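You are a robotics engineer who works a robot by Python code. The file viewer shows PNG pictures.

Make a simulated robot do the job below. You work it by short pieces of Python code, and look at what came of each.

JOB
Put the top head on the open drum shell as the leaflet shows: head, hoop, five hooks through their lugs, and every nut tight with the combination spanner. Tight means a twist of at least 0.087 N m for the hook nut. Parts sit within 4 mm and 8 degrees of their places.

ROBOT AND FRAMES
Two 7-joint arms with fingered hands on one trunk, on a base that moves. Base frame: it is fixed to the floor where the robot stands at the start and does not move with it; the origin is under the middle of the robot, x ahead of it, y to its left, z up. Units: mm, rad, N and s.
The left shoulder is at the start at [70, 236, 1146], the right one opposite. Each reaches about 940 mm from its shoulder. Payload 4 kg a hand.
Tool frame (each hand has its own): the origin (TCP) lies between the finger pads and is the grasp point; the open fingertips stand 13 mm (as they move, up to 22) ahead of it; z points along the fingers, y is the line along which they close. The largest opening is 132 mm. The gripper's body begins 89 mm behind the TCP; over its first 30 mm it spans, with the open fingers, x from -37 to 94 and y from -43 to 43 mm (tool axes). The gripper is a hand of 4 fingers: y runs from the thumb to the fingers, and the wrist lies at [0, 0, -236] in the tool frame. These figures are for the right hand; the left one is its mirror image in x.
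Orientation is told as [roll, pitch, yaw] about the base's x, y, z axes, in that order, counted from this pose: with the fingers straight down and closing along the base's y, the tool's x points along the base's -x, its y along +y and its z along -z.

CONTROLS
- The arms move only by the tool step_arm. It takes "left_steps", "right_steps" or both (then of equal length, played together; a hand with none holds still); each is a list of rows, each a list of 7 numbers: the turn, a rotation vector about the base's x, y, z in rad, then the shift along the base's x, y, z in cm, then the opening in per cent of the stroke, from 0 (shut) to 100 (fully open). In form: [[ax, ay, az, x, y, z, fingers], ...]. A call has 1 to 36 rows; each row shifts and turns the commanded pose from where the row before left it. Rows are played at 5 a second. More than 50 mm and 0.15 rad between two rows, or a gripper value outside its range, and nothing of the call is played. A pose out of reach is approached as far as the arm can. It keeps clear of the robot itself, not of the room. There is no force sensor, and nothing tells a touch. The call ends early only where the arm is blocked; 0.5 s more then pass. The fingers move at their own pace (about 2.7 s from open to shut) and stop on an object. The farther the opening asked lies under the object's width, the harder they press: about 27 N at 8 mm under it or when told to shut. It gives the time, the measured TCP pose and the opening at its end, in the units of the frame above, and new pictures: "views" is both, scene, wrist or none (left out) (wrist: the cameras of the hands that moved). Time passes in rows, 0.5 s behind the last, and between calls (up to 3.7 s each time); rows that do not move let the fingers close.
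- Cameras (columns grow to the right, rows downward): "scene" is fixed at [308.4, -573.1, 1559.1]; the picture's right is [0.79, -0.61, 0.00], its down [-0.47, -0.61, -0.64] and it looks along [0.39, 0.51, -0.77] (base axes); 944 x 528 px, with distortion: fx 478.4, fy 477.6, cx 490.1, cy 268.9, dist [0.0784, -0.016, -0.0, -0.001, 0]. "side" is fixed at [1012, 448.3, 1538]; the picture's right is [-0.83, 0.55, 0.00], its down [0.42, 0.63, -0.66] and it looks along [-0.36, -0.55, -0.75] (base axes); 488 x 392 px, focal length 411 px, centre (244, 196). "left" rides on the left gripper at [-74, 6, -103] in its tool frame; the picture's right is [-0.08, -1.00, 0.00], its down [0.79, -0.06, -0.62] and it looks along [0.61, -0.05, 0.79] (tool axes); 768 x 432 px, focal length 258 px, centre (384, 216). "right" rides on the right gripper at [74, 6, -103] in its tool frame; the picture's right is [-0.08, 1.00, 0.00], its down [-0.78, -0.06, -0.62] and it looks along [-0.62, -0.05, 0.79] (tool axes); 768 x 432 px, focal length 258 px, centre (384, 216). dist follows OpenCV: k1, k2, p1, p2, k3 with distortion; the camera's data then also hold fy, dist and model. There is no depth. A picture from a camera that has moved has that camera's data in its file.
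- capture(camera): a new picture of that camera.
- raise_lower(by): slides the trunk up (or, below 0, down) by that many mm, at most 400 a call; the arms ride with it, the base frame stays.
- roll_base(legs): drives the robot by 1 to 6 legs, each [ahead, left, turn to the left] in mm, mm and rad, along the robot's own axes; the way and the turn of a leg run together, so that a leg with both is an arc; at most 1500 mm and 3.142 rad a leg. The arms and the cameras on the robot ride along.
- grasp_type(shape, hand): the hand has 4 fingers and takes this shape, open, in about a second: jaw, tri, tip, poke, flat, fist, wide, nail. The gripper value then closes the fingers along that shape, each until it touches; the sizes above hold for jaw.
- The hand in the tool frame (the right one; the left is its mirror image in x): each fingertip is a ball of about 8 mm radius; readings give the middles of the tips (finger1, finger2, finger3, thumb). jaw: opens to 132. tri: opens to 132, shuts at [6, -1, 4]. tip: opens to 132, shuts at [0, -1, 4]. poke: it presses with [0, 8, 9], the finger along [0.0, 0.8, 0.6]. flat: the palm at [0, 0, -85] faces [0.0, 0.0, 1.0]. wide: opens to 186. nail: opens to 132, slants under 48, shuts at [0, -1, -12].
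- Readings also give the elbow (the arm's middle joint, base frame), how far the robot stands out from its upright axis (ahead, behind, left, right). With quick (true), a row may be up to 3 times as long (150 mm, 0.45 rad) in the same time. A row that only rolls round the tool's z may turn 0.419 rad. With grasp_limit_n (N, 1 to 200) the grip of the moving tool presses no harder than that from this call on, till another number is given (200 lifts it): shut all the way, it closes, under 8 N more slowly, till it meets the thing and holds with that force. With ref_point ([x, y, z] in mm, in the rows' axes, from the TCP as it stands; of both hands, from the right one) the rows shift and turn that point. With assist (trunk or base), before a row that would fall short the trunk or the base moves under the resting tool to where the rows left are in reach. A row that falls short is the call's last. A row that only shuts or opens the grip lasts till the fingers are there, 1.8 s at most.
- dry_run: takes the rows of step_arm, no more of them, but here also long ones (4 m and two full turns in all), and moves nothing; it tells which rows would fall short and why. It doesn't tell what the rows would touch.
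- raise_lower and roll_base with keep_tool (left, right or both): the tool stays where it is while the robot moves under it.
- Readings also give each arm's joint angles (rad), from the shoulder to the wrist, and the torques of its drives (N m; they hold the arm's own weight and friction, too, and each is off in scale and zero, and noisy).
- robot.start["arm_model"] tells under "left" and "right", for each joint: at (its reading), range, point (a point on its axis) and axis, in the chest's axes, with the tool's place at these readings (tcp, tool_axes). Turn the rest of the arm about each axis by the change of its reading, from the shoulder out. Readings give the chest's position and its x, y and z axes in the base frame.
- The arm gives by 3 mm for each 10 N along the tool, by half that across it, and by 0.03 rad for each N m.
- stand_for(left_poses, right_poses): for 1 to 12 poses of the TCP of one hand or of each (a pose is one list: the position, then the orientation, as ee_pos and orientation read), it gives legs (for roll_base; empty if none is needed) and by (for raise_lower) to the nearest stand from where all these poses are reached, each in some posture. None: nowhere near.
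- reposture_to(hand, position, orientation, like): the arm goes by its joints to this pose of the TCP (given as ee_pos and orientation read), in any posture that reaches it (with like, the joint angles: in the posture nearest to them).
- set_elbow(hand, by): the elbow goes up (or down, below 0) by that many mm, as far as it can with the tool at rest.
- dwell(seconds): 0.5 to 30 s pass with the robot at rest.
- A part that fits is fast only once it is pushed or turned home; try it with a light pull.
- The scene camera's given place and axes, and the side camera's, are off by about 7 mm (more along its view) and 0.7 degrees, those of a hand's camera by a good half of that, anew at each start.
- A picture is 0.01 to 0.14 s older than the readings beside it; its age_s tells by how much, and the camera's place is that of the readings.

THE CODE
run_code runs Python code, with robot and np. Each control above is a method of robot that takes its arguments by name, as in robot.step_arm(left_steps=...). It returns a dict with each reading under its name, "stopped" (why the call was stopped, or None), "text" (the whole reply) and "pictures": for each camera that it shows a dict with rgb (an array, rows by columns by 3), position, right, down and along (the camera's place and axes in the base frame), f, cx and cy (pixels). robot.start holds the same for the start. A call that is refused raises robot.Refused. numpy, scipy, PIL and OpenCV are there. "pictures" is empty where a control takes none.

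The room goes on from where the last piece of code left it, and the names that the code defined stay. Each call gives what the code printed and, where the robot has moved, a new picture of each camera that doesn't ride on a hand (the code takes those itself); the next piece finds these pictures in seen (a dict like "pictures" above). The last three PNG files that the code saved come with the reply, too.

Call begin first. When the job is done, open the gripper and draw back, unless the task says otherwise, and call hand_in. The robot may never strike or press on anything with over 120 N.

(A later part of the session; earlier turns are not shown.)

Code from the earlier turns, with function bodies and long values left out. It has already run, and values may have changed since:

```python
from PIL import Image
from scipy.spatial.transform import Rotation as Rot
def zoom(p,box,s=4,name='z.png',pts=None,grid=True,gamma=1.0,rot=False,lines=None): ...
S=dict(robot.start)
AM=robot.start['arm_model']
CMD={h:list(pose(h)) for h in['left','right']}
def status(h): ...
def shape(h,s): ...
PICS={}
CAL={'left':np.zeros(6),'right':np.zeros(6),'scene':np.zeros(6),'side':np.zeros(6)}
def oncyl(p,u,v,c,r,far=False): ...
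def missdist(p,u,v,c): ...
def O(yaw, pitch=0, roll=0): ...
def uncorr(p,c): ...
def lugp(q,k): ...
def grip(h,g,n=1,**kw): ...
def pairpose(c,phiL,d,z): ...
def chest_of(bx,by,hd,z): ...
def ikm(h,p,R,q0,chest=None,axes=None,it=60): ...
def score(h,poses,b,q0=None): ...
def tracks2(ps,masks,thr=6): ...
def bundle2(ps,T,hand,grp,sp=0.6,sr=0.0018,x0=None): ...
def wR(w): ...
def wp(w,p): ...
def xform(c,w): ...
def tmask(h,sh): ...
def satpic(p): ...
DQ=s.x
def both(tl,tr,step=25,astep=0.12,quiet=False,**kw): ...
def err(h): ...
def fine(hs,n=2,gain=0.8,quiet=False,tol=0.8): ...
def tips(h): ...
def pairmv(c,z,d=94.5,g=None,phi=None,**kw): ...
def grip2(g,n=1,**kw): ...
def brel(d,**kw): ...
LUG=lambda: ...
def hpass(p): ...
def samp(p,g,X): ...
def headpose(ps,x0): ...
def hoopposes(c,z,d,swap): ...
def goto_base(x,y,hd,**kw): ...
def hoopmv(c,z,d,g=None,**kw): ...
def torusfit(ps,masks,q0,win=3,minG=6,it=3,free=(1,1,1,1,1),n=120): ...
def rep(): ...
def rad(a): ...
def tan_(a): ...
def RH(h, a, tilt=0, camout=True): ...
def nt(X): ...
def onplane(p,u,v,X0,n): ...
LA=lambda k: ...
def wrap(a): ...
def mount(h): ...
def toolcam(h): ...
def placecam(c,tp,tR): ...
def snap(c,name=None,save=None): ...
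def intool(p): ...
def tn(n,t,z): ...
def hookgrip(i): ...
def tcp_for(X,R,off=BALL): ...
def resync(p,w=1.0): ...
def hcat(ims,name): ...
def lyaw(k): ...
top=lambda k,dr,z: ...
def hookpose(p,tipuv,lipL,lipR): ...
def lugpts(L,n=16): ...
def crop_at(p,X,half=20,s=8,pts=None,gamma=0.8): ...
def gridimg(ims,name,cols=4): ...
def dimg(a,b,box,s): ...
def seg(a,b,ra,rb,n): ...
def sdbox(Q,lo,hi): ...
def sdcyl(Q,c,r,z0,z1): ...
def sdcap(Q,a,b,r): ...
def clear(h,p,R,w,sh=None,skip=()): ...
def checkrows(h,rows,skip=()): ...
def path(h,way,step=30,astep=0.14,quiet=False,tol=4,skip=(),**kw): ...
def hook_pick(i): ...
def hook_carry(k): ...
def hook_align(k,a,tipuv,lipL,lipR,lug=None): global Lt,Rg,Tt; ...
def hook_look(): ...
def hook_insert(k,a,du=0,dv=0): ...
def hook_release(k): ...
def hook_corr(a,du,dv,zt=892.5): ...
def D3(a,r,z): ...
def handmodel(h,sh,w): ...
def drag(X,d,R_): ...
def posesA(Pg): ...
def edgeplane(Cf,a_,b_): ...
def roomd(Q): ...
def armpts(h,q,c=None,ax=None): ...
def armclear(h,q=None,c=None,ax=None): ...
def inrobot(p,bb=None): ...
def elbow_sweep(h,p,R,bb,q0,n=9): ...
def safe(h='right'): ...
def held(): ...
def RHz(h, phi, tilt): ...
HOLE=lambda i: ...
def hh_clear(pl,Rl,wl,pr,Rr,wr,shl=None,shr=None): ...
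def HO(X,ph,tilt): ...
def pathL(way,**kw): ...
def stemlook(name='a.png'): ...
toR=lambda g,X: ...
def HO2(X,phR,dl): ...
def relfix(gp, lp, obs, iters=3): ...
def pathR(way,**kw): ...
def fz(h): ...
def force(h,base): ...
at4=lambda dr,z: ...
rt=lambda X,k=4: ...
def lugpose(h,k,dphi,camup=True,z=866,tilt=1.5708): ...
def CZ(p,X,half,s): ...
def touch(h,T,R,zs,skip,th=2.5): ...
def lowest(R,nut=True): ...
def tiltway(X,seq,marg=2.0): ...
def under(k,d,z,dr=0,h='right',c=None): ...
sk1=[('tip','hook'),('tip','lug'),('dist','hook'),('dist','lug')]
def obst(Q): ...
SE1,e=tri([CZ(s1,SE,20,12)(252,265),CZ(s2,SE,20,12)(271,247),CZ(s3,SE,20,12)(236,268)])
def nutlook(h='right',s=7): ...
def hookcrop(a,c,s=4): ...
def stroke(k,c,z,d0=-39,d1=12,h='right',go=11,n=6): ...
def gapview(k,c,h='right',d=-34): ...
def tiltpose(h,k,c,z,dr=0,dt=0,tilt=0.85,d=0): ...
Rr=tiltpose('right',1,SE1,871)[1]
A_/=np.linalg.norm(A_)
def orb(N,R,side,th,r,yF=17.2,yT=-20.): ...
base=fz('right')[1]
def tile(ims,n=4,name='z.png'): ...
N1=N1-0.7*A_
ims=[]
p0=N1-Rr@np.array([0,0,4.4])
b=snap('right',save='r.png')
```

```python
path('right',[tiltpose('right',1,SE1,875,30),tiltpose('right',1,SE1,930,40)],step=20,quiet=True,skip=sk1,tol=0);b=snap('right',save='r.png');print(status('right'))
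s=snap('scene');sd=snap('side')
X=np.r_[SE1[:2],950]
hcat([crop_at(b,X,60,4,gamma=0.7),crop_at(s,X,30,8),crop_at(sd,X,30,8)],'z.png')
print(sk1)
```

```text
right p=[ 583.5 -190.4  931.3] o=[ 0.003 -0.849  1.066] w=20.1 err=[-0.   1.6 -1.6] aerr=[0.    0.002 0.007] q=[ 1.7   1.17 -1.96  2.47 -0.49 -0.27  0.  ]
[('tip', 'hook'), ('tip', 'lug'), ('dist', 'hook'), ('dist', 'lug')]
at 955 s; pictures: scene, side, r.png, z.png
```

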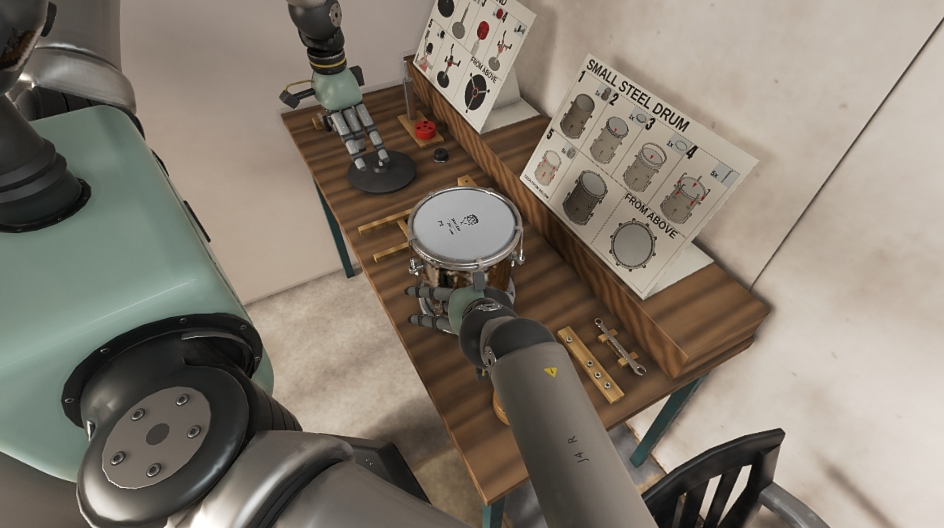

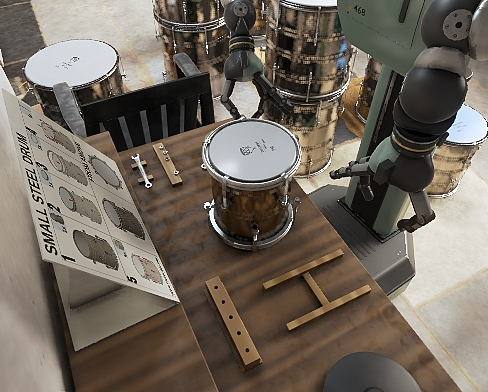

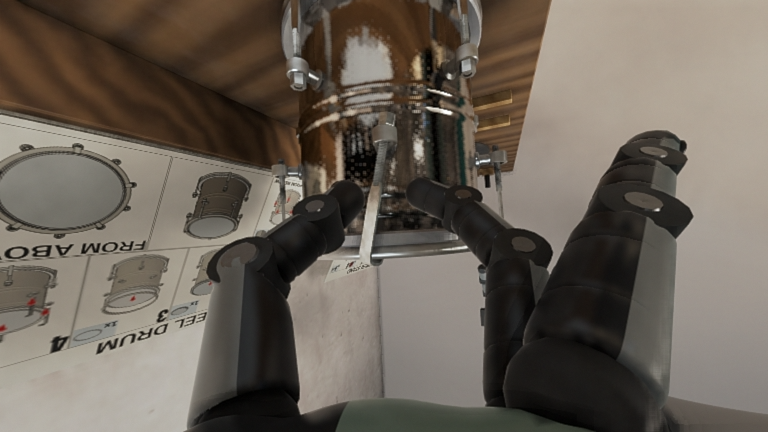

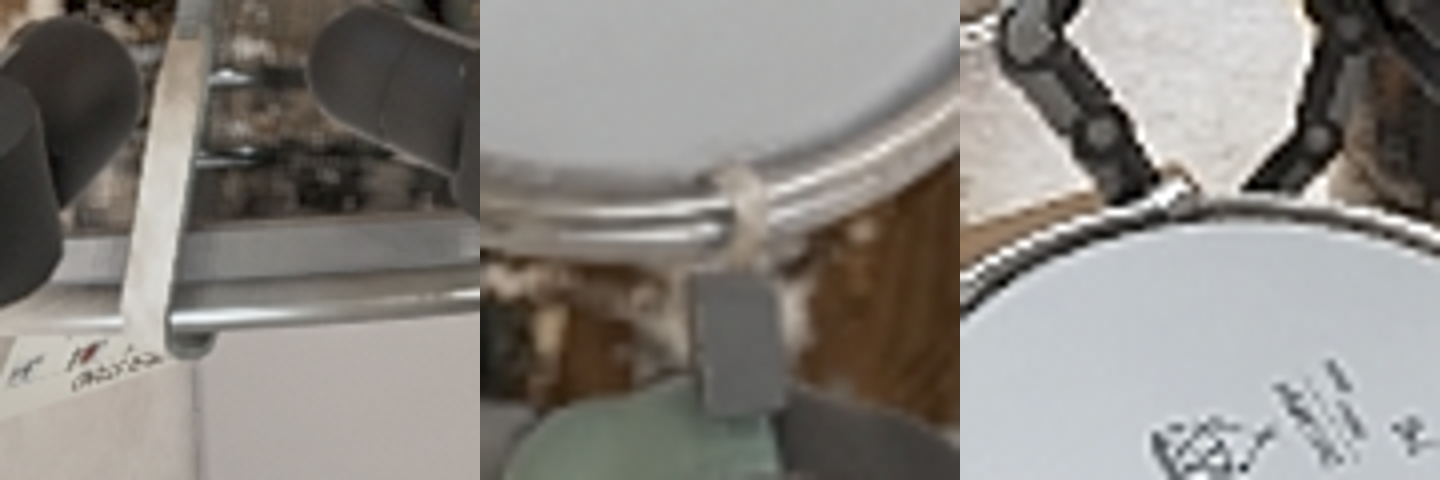

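```python
path('right',[tiltpose('right',1,SE1,985,25,0,0.4),tiltpose('right',1,SE1,990,-25,0,0.0)],step=30,quiet=True);b=snap('right',save='r.png');print(status('right'))
X=np.r_[SE1[:2],960]
crop_at(b,X,50,9,gamma=0.7,pts=[np.r_[lugp(DQ,1)[:2],z] for z in (889,915,940,966)]+[np.r_[DQ[:2],966]+r_*rad(LA(1)) for r_ in (90,95,100)]).save('z.png')
```

```text
right p=[ 618.  -132.8  993.4] o=[0.003 0.008 1.06 ] w=20.1 err=[ 1.1 -0.4 -1. ] aerr=[-0.006  0.007 -0.001] q=[ 2.14  0.22 -1.91  1.84 -1.23  0.48  0.56]
at 957 s; pictures: scene, side, r.png, z.png
```

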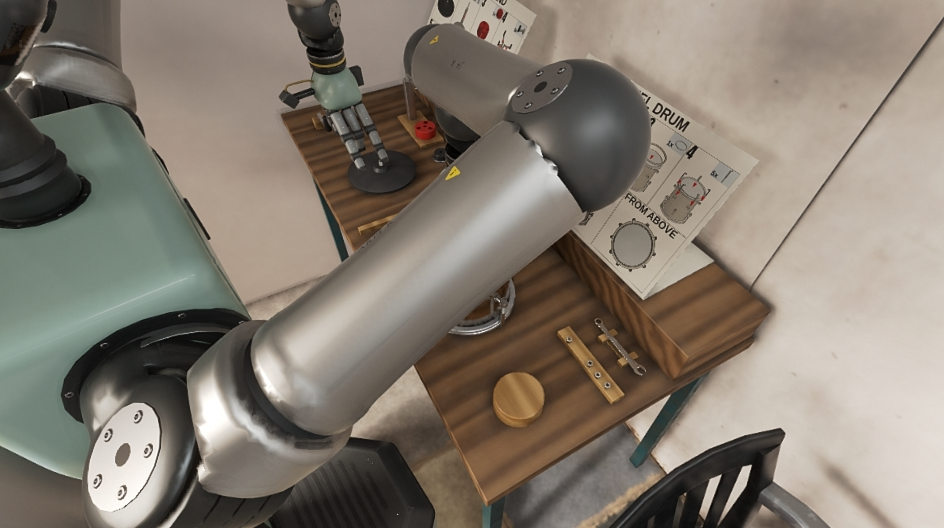

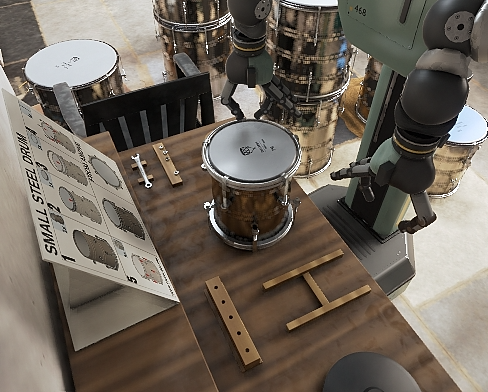

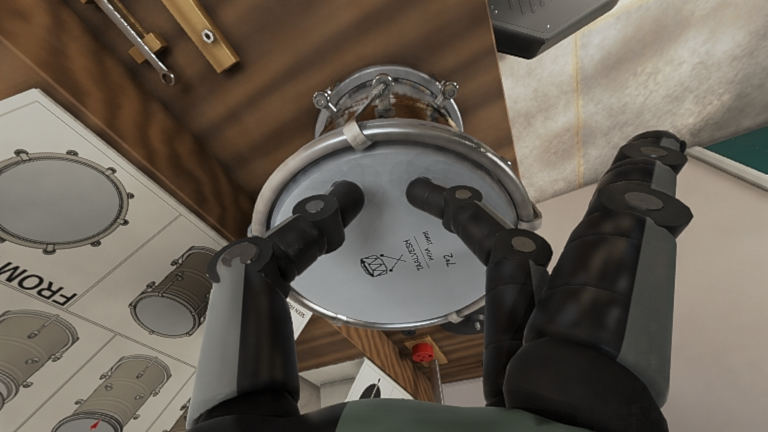

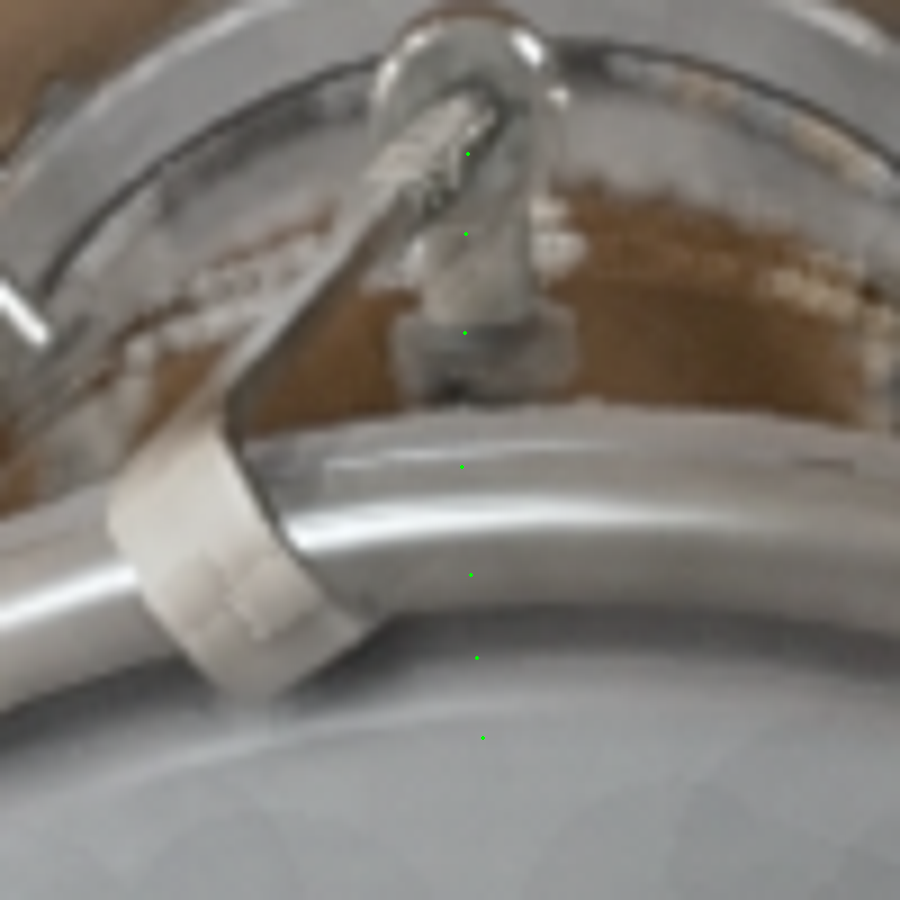

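```python
path('right',[tiltpose('right',1,SE1,985,25,0,0.4),tiltpose('right',1,SE1,930,45)],step=30,quiet=True)
shape('left','poke');print(S['left_fingertips'],S['left_grip_width'],status('left'))
a=snap('left',save='l.png')
```

```text
[[-23.6, 10.4, -31.9], [-0.4, 9.9, -29.5], [22.8, 9.5, -31.8], [-0.4, 2.0, 4.8]] 0.0 left p=[ 580.2  221.4 1000.4] o=[-0.005 -0.004 -3.14 ] w=0.0 err=[ 1.3  0.9 -0.7] aerr=[0. 0. 0.] q=[ 2.5   1.03 -2.32  2.14 -1.42  0.4   0.97]
at 961 s; pictures: scene, side, l.png
```

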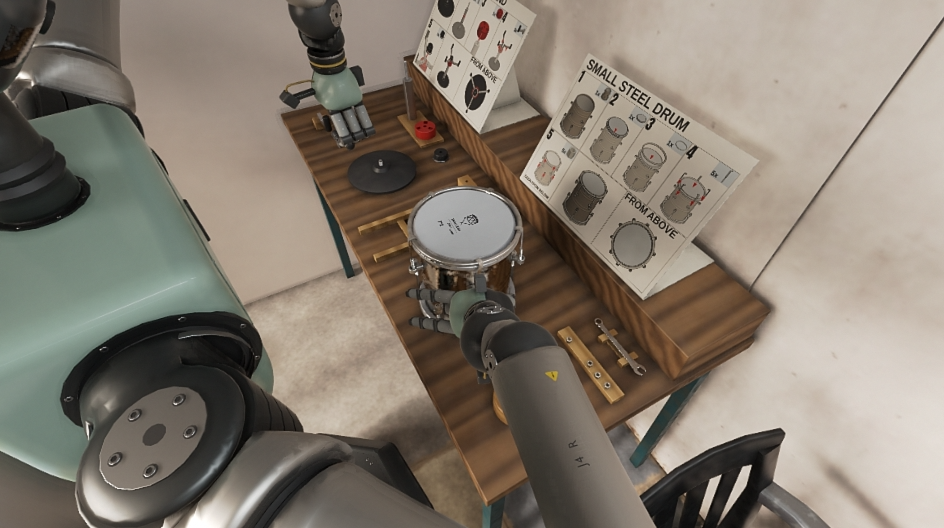

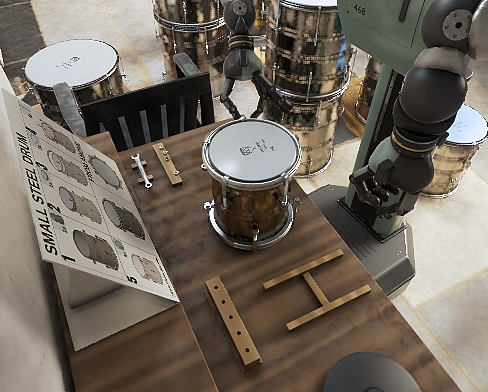

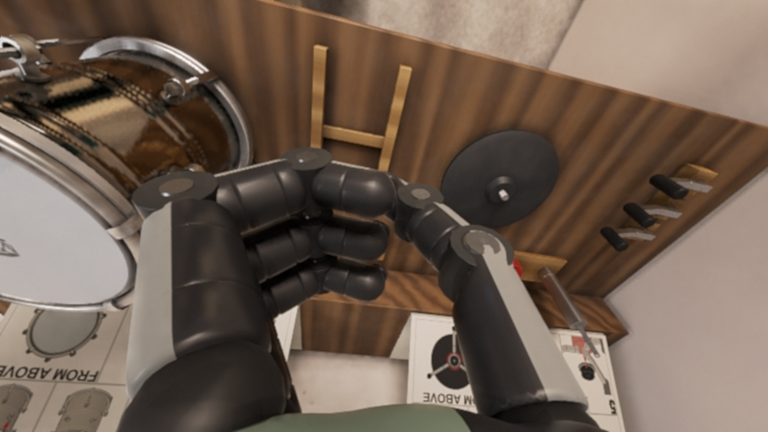

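```python
shape('left','tip');grip('left',24,3,grasp_limit_n=200)
print(list(PICS.keys())[-30:])
s=snap('scene');sd=snap('side')
ang=np.radians(np.arange(0,360,10));ring=np.c_[DQ[0]+98.4*np.cos(ang),DQ[1]+98.4*np.sin(ang),np.full(36,964.6)];foot=np.c_[DQ[0]+102.6*np.cos(ang),DQ[1]+102.6*np.sin(ang),np.full(36,744)]
pts=np.vstack([ring,foot,[lugp(DQ,k) for k in range(5)]])
X=np.r_[DQ[:2],870]
hcat([crop_at(s,X,85,4.5,pts=pts),crop_at(sd,X,85,4.5,pts=pts)],'z.png')
print([k for k,v in PICS.items() if 'hand' not in v])
```

```text
['l7', 'h1l', 'h1r', 'hg_l', 'hg_r', 'hg_l2', 'hg_r2', 'hg_l3', 'hg_r3', 'hg_l4', 'hg_r4', 'hd_l', 'hd_r', 'hp_l', 'hp_r', 'hq_l', 'hq_r', 'ho_r', 'ho_s', 'k1', 'k2', 'k3', 'k4', 'f1', 'f2', 'f3', 'f4', 'f5', 'g1', 'g2']
[]
at 964 s; pictures: scene, side, z.png
```

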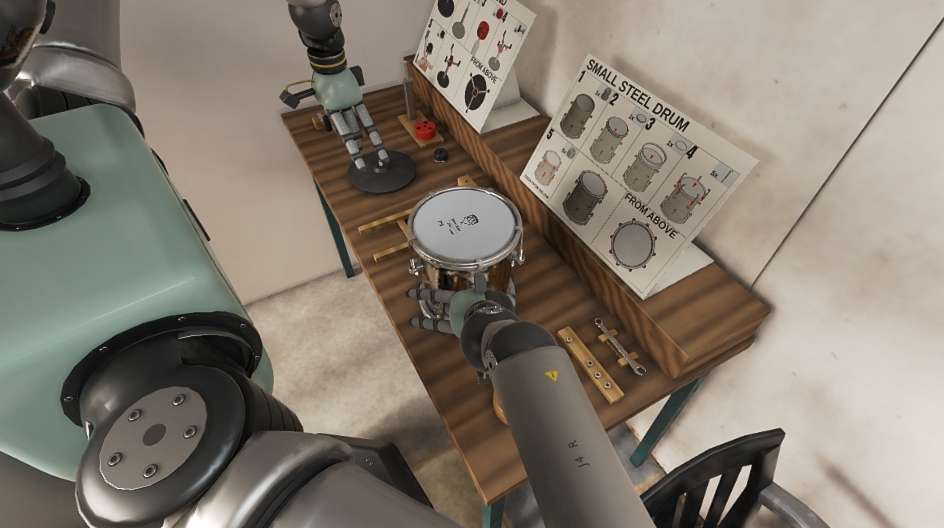

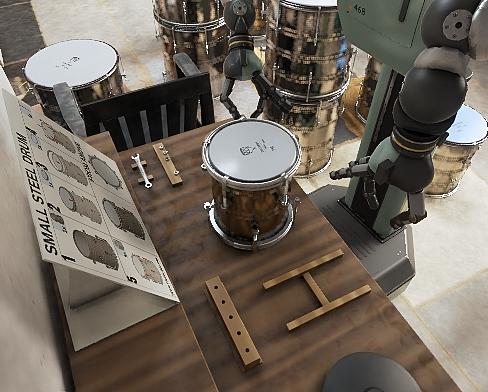

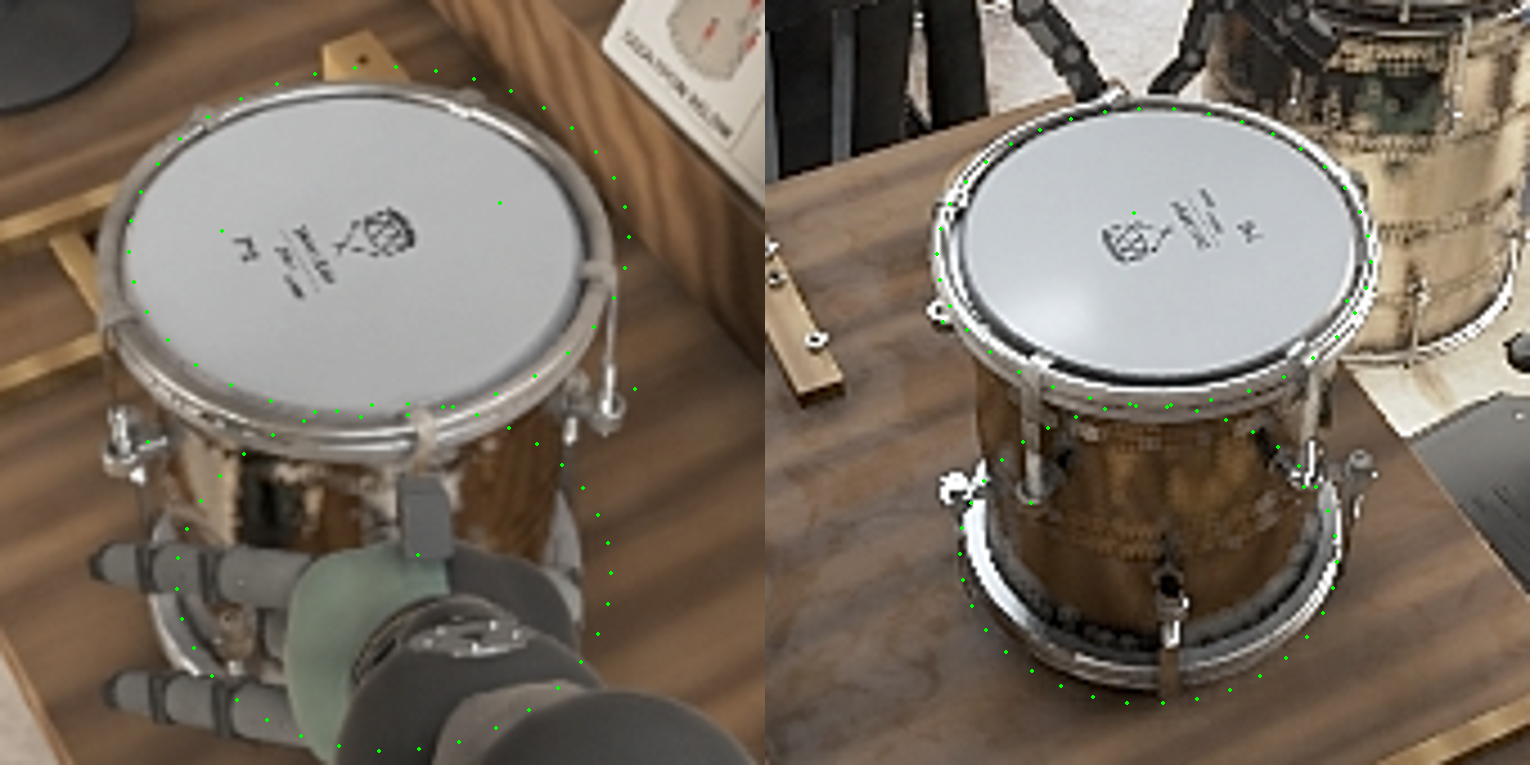

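```python
print(CAL.keys(),CAL.get('scene'),CAL.get('side'),robot.start['pictures'].keys(),list(PICS.keys())[:30])
def cmp(c,box,s_=5):
    a0=robot.start['pictures'][c]['rgb'];a1=snap(c)['rgb'];x0,y0,x1,y1=box
    g0=a0.mean(2);g1=a1.mean(2);m=np.dstack([g0,g1,g1]).astype(np.uint8)
    return Image.fromarray(m[y0:y1,x0:x1]).resize(((x1-x0)*s_,(y1-y0)*s_),Image.BICUBIC)
ims=[cmp('scene',(390,170,550,350),4)]
if 'side' in robot.start['pictures']:ims.append(cmp('side',(180,105,330,265),5))
hcat(ims,'z.png')
```

```text
dict_keys(['left', 'right', 'scene', 'side']) [0. 0. 0. 0. 0. 0.] [0. 0. 0. 0. 0. 0.] dict_keys(['scene', 'right', 'left', 'side']) ['r1', 'r2', 'r3', 'c0', 'c1', 'c2', 'c3', 'c4', 'c5', 'c6', 'c7', 'r4', 'r5', 'r6', 'r7', 'r8', 'r9', 'r10', 'l0', 'l1', 'l2', 'l3', 'l4', 'l5', 'l6', 'l7', 'h1l', 'h1r', 'hg_l', 'hg_r']
at 964 s; pictures: z.png
```

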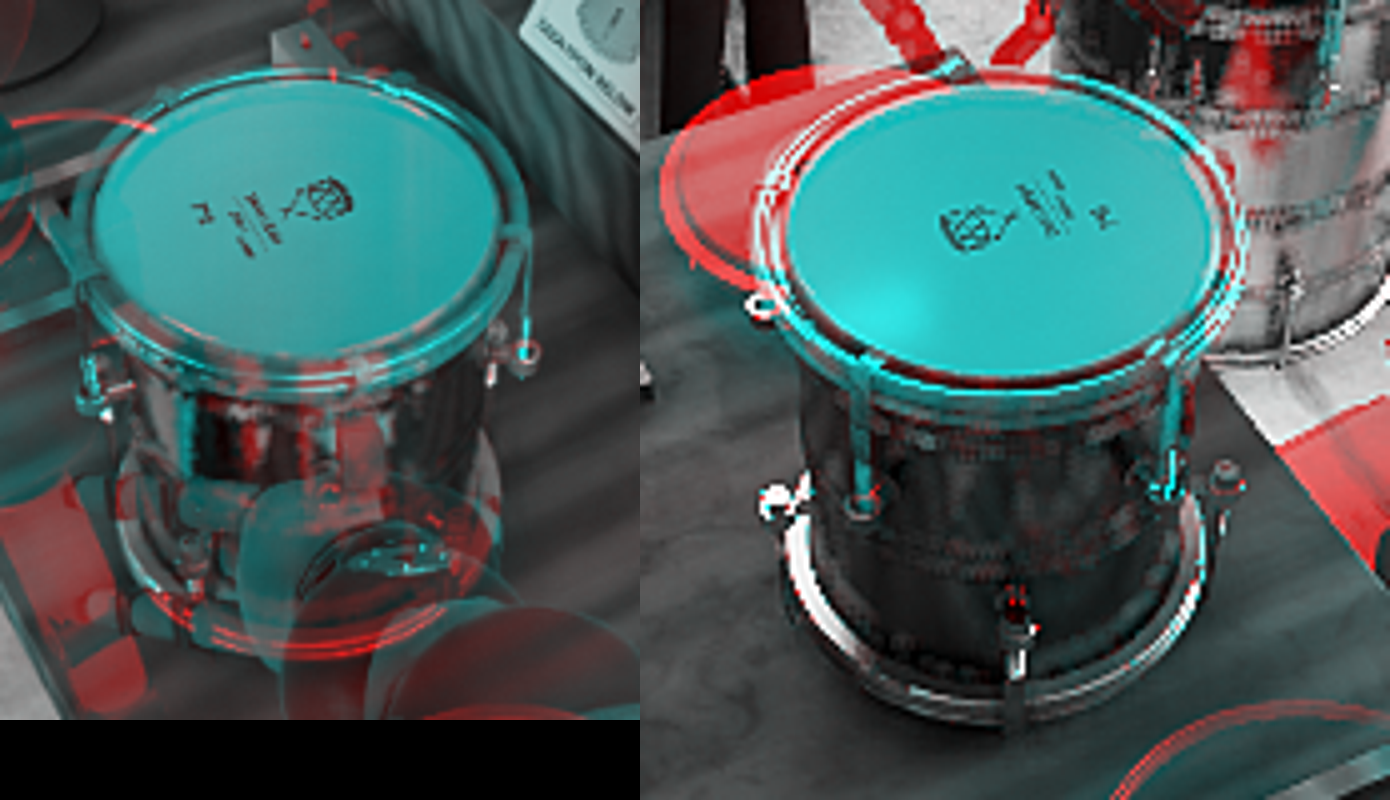

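```python
print(S['left_fingertips'],S['left_grip_width'])
TH=np.array([0,-25.8,4.0])
def pressR(h,k,lean=0.45,roll=0.2,d=0,camout=True):
    R=RH(h,LA(k)+np.radians(d),-lean,camout)
    return R@Rot.from_euler('x',-roll).as_matrix()
def presspose(h,k,z,dr=0,dt=0,R=None):
    X=np.r_[DQ[:2],z]+(98.4+dr)*rad(LA(k))+dt*tan_(LA(k));return X-R@TH,R
for d in (0,-20,-40,-60,20):
  for co in (True,False):
    RP=pressR('left',1,d=d,camout=co);p,R=presspose('left',1,976,R=RP)
    q,m,j=ikm('left',p,R,S['left_joint angles']);print(d,co,np.round(q,2),round(m,2),j,np.round(R@np.array([0,23,4.4])-R@TH,1),hh_clear(p,R,32,*tiltpose('right',1,SE1,871),20),clear('left',p,R,32,skip=[('thumb','hook'),('thumb','hoop')]))
print(AM['left']['range'],AM['right']['range'])
```

```text
[[-22.1, 102.8, -11.8], [0.0, 23.2, 5.2], [23.8, 102.4, -11.7], [0.6, -25.6, 2.9]] 31.6
0 True [ 1.95  0.49 -1.85  1.91 -0.86  0.36  2.68] 0.33 7 [ 43.8 -19.8   8.4] (47.6, 'thumbtip', 'palm') (5.8, 'thumbtip', 'shell')
0 False [ 2.11  0.29 -2.11  1.74 -0.79  0.87 -0.51] 0.46 3 [-39.8  26.9   8.4] (47.6, 'thumbtip', 'palm') (5.8, 'thumbtip', 'shell')
-20 True [ 1.95  0.39 -1.87  1.75 -0.9   0.57  2.3 ] 0.57 5 [ 34.4 -33.6   8.4] (43.4, 'fintip', 'palm') (6.0, 'thumbtip', 'shell')
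-20 False [ 2.13  0.12 -2.18  1.57 -0.91  1.04 -0.95] 0.39 3 [-28.2  38.9   8.4] (47.9, 'thumbtip', 'palm') (5.6, 'thumbtip', 'shell')
-40 True [ 1.97  0.26 -1.93  1.59 -0.96  0.78  1.92] 0.5 5 [ 20.8 -43.4   8.4] (28.5, 'fintip', 'palm') (6.1, 'thumbtip', 'shell')
-40 False [ 2.16 -0.08 -2.29  1.42 -1.03  1.17 -1.41] 0.28 3 [-13.2  46.2   8.4] (44.9, 'thumbdist', 'palm') (5.4, 'thumbtip', 'shell')
-60 True [ 2.03  0.09 -2.04  1.45 -1.01  0.97  1.54] 0.46 5 [  4.7 -47.8   8.4] (17.4, 'fintip', 'palm') (6.2, 'thumbtip', 'shell')
-60 False [ 2.08 -0.26 -2.27  1.17 -1.52  1.14  4.14] -1.13 7 [ 3.4 48.   8.4] (37.6, 'thumb', 'box') (5.3, 'thumbtip', 'shell')
20 True [ 1.66  0.54 -1.46  2.01 -1.2   0.04  2.97] 0.03 7 [47.9 -3.7  8.4] (47.9, 'thumbtip', 'palm') (5.6, 'thumbtip', 'shell')
20 False [ 2.1   0.41 -2.06  1.89 -0.71  0.67 -0.1 ] 0.5 3 [-46.6  11.7   8.4] (38.7, 'fintip', 'spare') (6.0, 'thumbtip', 'shell')
[[-1.15192, 2.96706], [-0.40143, 2.56563], [-2.56563, 2.56563], [0.03491, 2.51327], [-1.46608, 1.46608], [-2.00713, 2.00713], [-3.00197, 3.00197]] [[-1.15192, 2.96706], [-0.40143, 2.56563], [-2.56563, 2.56563], [0.03491, 2.51327], [-1.46608, 1.46608], [-2.00713, 2.00713], [-3.00197, 3.00197]]
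at 964 s; pictures: none, as the robot has not moved
```

```python
TH=np.array([0,-25.4,3.7])
RP=pressR('left',1,d=-10)
pathL([(np.array([600,60,1040.]),O(np.radians(200))),presspose('left',1,1030,dt=13,R=RP),presspose('left',1,998,dt=13,R=RP)],step=40)
path('right',[tiltpose('right',1,SE1,905,30)],quiet=True)
robot.dwell(seconds=0.5)
a=snap('left',save='l.png');b=snap('right');resync(a)
X=np.r_[lugp(DQ,1)[:2],966]
pts=[np.r_[DQ[:2],966.4]+98.4*rad(LA(1))+t_*tan_(LA(1)) for t_ in(0,13)]
hcat([crop_at(a,X,60,6,gamma=0.7,pts=pts+[lugp(DQ,1)]),crop_at(b,X,60,6,gamma=0.7,pts=pts)],'z.png')
```

```text
hand-hand (67.0, 'thumbtip', 'thumbdist')
left p=[ 641.7 -166.8 1003.9] o=[ 0.202 -0.45  -2.249] w=31.8 err=[ 1.6  0.4 -1.9] aerr=[-0.001 -0.001  0.007] q=[ 1.94  0.43 -1.79  1.79 -0.94  0.49  2.48]
at 969 s; pictures: scene, side, l.png, z.png
```

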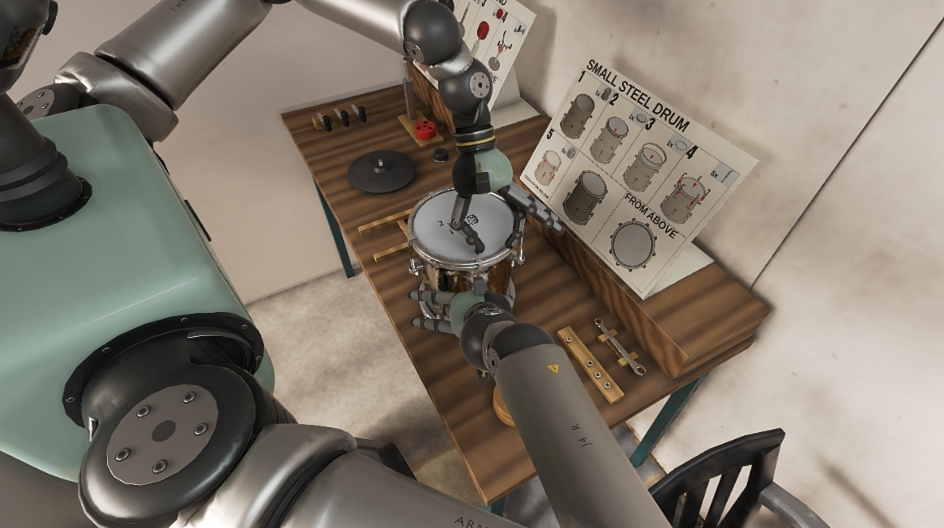

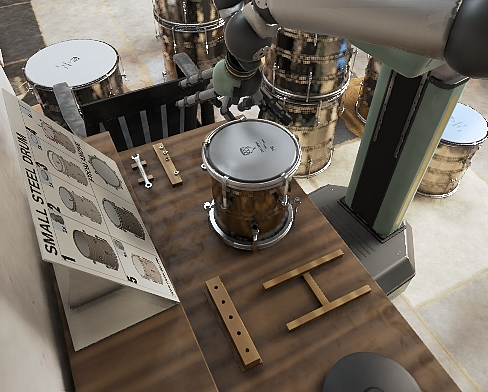

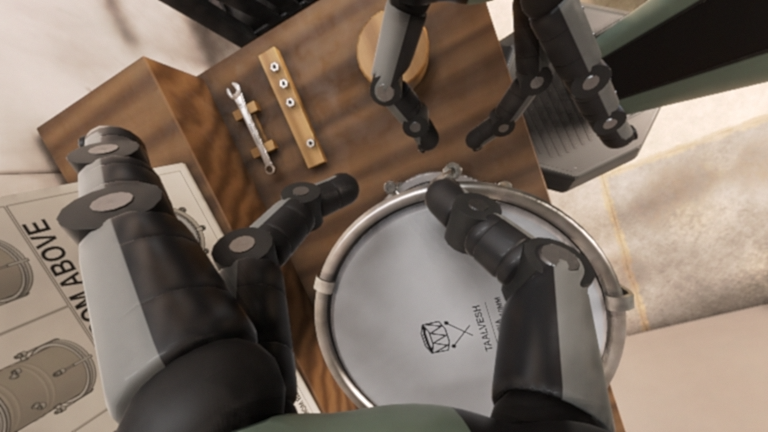

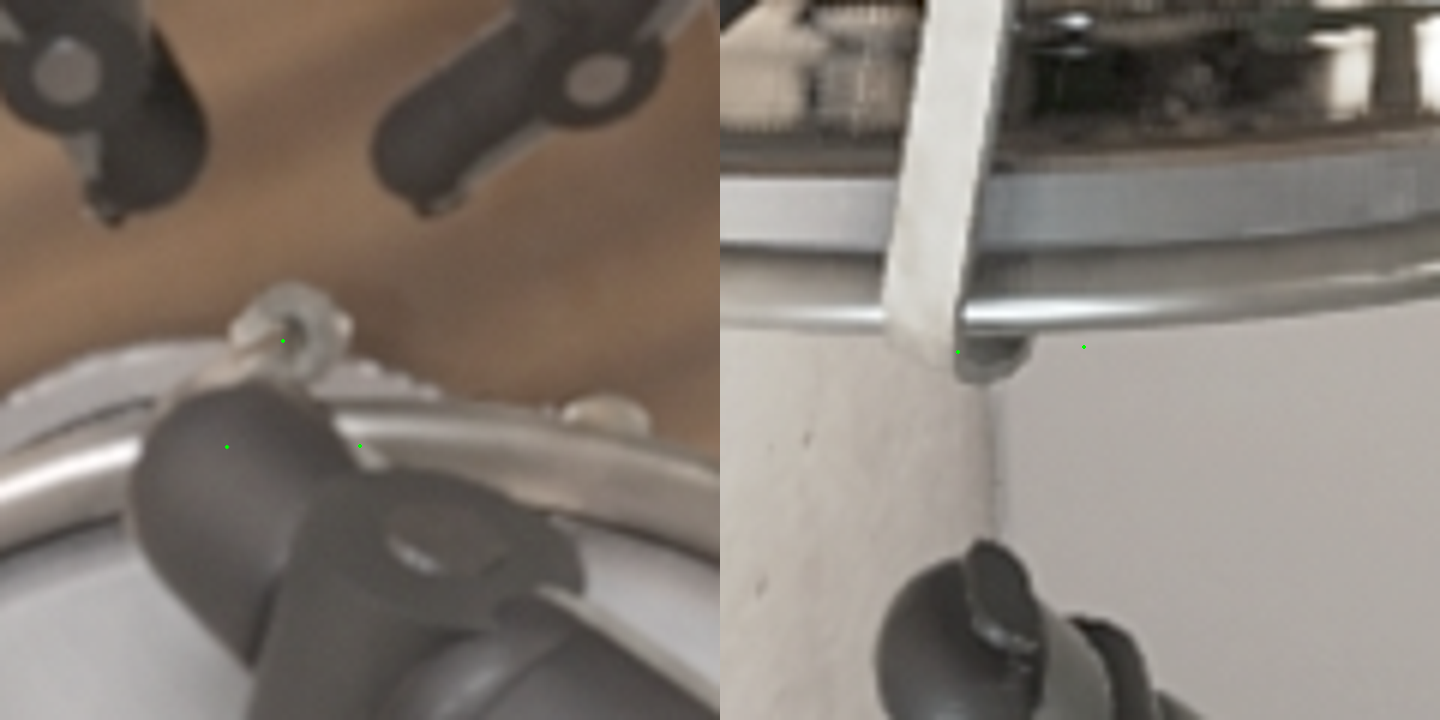

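```python
for d,ln in[(-10,.7),(0,.7),(10,.7),(0,.8),(15,.8)]:
    R_=pressR('left',1,lean=ln,roll=0.1,d=d);p,R=presspose('left',1,976,R=R_)
    q,m,j=ikm('left',p,R,S['left_joint angles']);print(d,ln,np.round(q,2),round(m,2),j,hh_clear(p,R,32,*tiltpose('right',1,SE1,871),20),clear('left',p,R,32,skip=[('thumb','hook'),('thumb','hoop'),('thumb','shell')]))
RP=pressR('left',1,lean=0.75,roll=0.1,d=-5)
skp=[('thumb','hook'),('thumb','hoop'),('thumb','shell')]
pathL([presspose('left',1,998,dt=13,R=RP),presspose('left',1,984,dt=13,R=RP)],step=10,skip=skp)
robot.dwell(seconds=0.5)
a=snap('left');b=snap('right');resync(a)
hcat([crop_at(a,X,60,6,gamma=0.7,pts=pts+[lugp(DQ,1)]),crop_at(b,X,60,6,gamma=0.7,pts=pts)],'z.png')
```

```text
-10 0.7 [ 1.81  0.47 -1.81  1.67 -0.87  0.71  2.36] 0.59 5 (47.1, 'thumbtip', 'palm') (10.1, 'thumbtip', 'flange')
0 0.7 [ 1.78  0.56 -1.76  1.78 -0.84  0.57  2.54] 0.46 7 (47.2, 'thumbtip', 'palm') (8.9, 'fintip', 'hoop')
10 0.7 [ 1.72  0.64 -1.68  1.88 -0.85  0.41  2.69] 0.31 7 (47.2, 'thumbtip', 'palm') (6.8, 'fintip', 'hoop')
0 0.8 [ 1.72  0.6  -1.75  1.76 -0.78  0.62  2.51] 0.49 7 (47.1, 'thumbtip', 'palm') (8.5, 'fintip', 'hoop')
15 0.8 [ 1.57  0.72 -1.55  1.93 -0.84  0.34  2.72] 0.29 7 (47.3, 'thumbtip', 'palm') (5.2, 'sparetip', 'hook2')
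hand-hand (65.4, 'thumbtip', 'thumbdist')
left p=[ 641.1 -166.   988.7] o=[ 0.095 -0.751 -2.164] w=31.8 err=[-0.9 -0.7  0.2] aerr=[0.001 0.004 0.   ] q=[ 1.77  0.5  -1.78  1.67 -0.83  0.68  2.44]
at 971 s; pictures: scene, side, z.png
```

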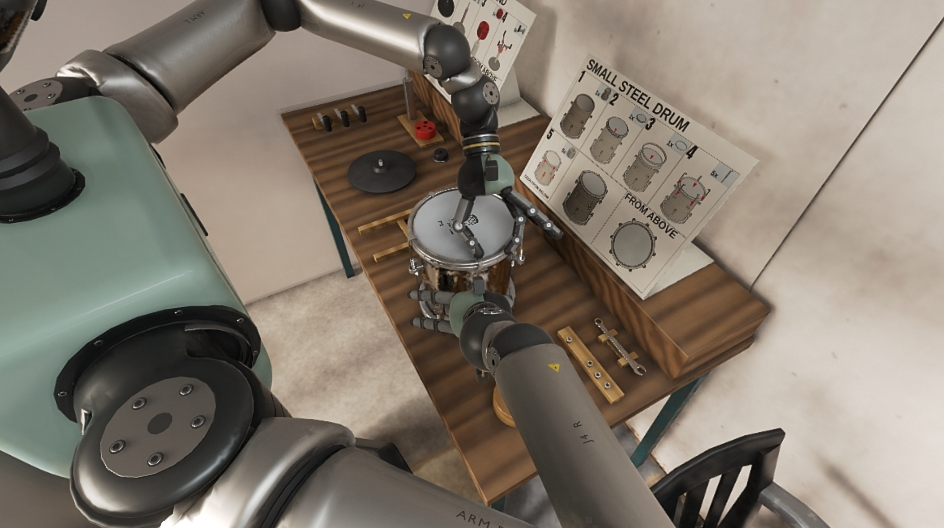

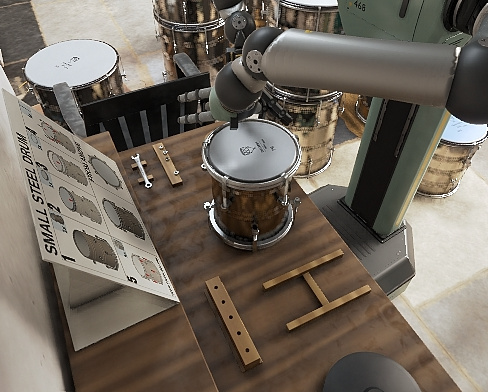

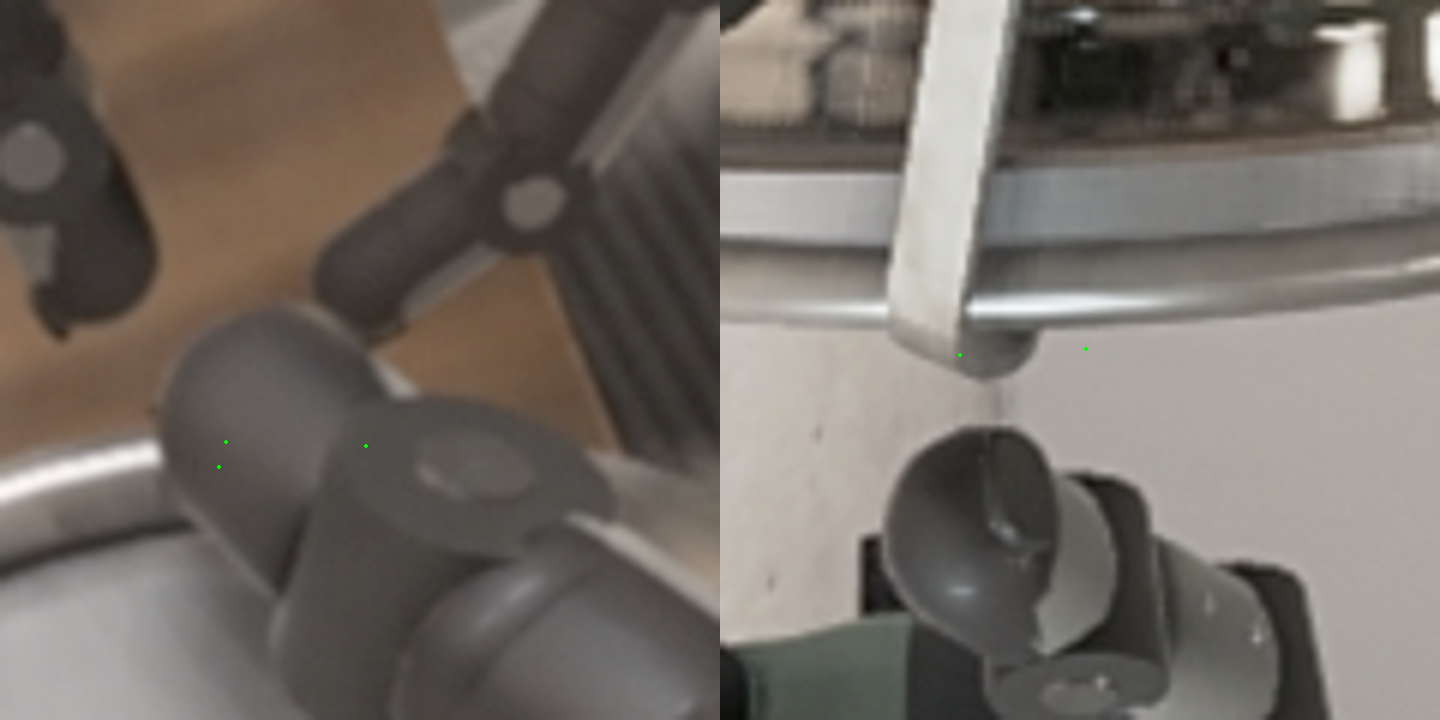

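```python
ims=[]
for z in (981,979,977.5,976,974.5):
    path('left',[presspose('left',1,z,dr=-2,dt=13,R=RP)],step=5,quiet=True,skip=skp,tol=0);a=snap('left');b=snap('right')
    if z==981:baseL=fz('left')[1]
    F=force('left',baseL);print(z,F,np.round(a['tp']-CMD['left'][0],1),np.round(a['tips'][3],1));ims.append(crop_at(b,X+13*tan_(LA(1)),30,6,gamma=0.7))
    if F[2]>5:break
tile(ims,3)
```

```text
981 [-0. -0. -0.] [ 0.5 -0.8 -0.1] [  0.6 -25.6   2.9]
979 [0.7 2.4 2.5] [ 2.6 -1.4  0.4] [  0.6 -25.6   2.9]
977.5 [1.1 0.2 1.1] [ 1.4 -0.1  1.3] [  0.6 -25.6   2.9]
976 [1.2 4.2 5.6] [1.4 0.6 2. ] [ -0.2 -24.6   3.2]
at 973 s; pictures: scene, side, z.png
```

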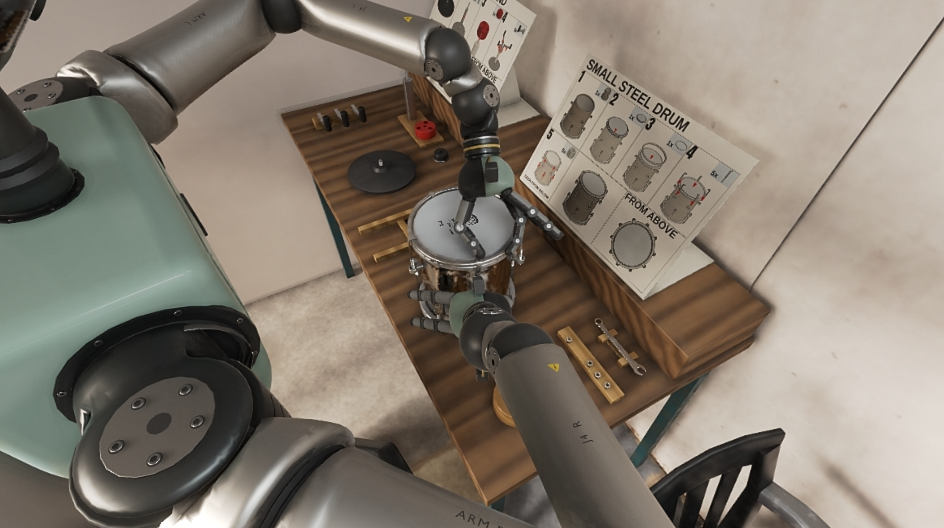

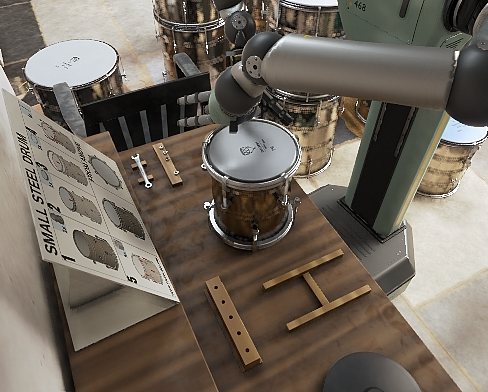

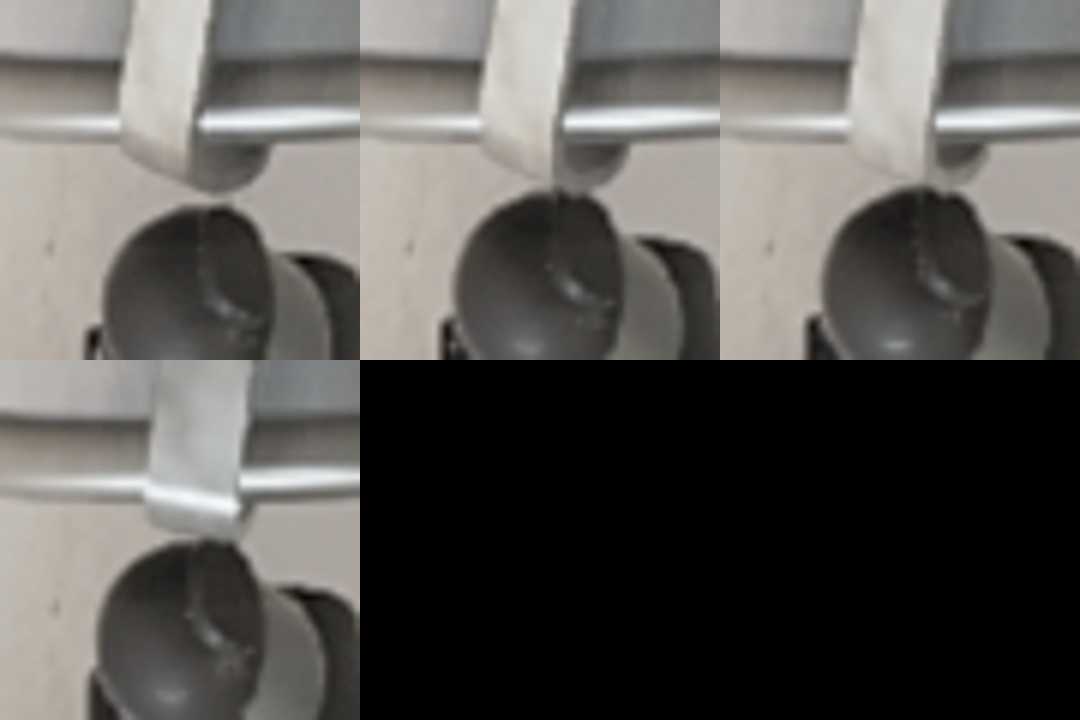

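```python
ims=[]
for dt in (9,5,2):
    path('left',[presspose('left',1,975.5,dr=-2,dt=dt,R=RP)],step=2,quiet=True,skip=skp,tol=0);a=snap('left');b=snap('right')
    F=force('left',baseL);print(dt,F,np.round(a['tp']-CMD['left'][0],1),np.round(a['tips'][3],1));ims.append(zoom(b,(330,120,450,370),4,None,gamma=0.7,pts=[np.r_[SE1[:2],z] for z in (880,889,915,940,966)]))
tile(ims,3)
```

```text
9 [2.9 1.6 3.8] [1.6 0.4 2.2] [  0.2 -24.2   3.1]
5 [2.2 0.4 5.6] [ 1.4 -0.6  2.6] [ -0.9 -25.5   2.9]
2 [ 3.8 -0.7  5.4] [2.2 0.1 2.6] [ -0.9 -25.5   2.9]
at 976 s; pictures: scene, side, z.png
```

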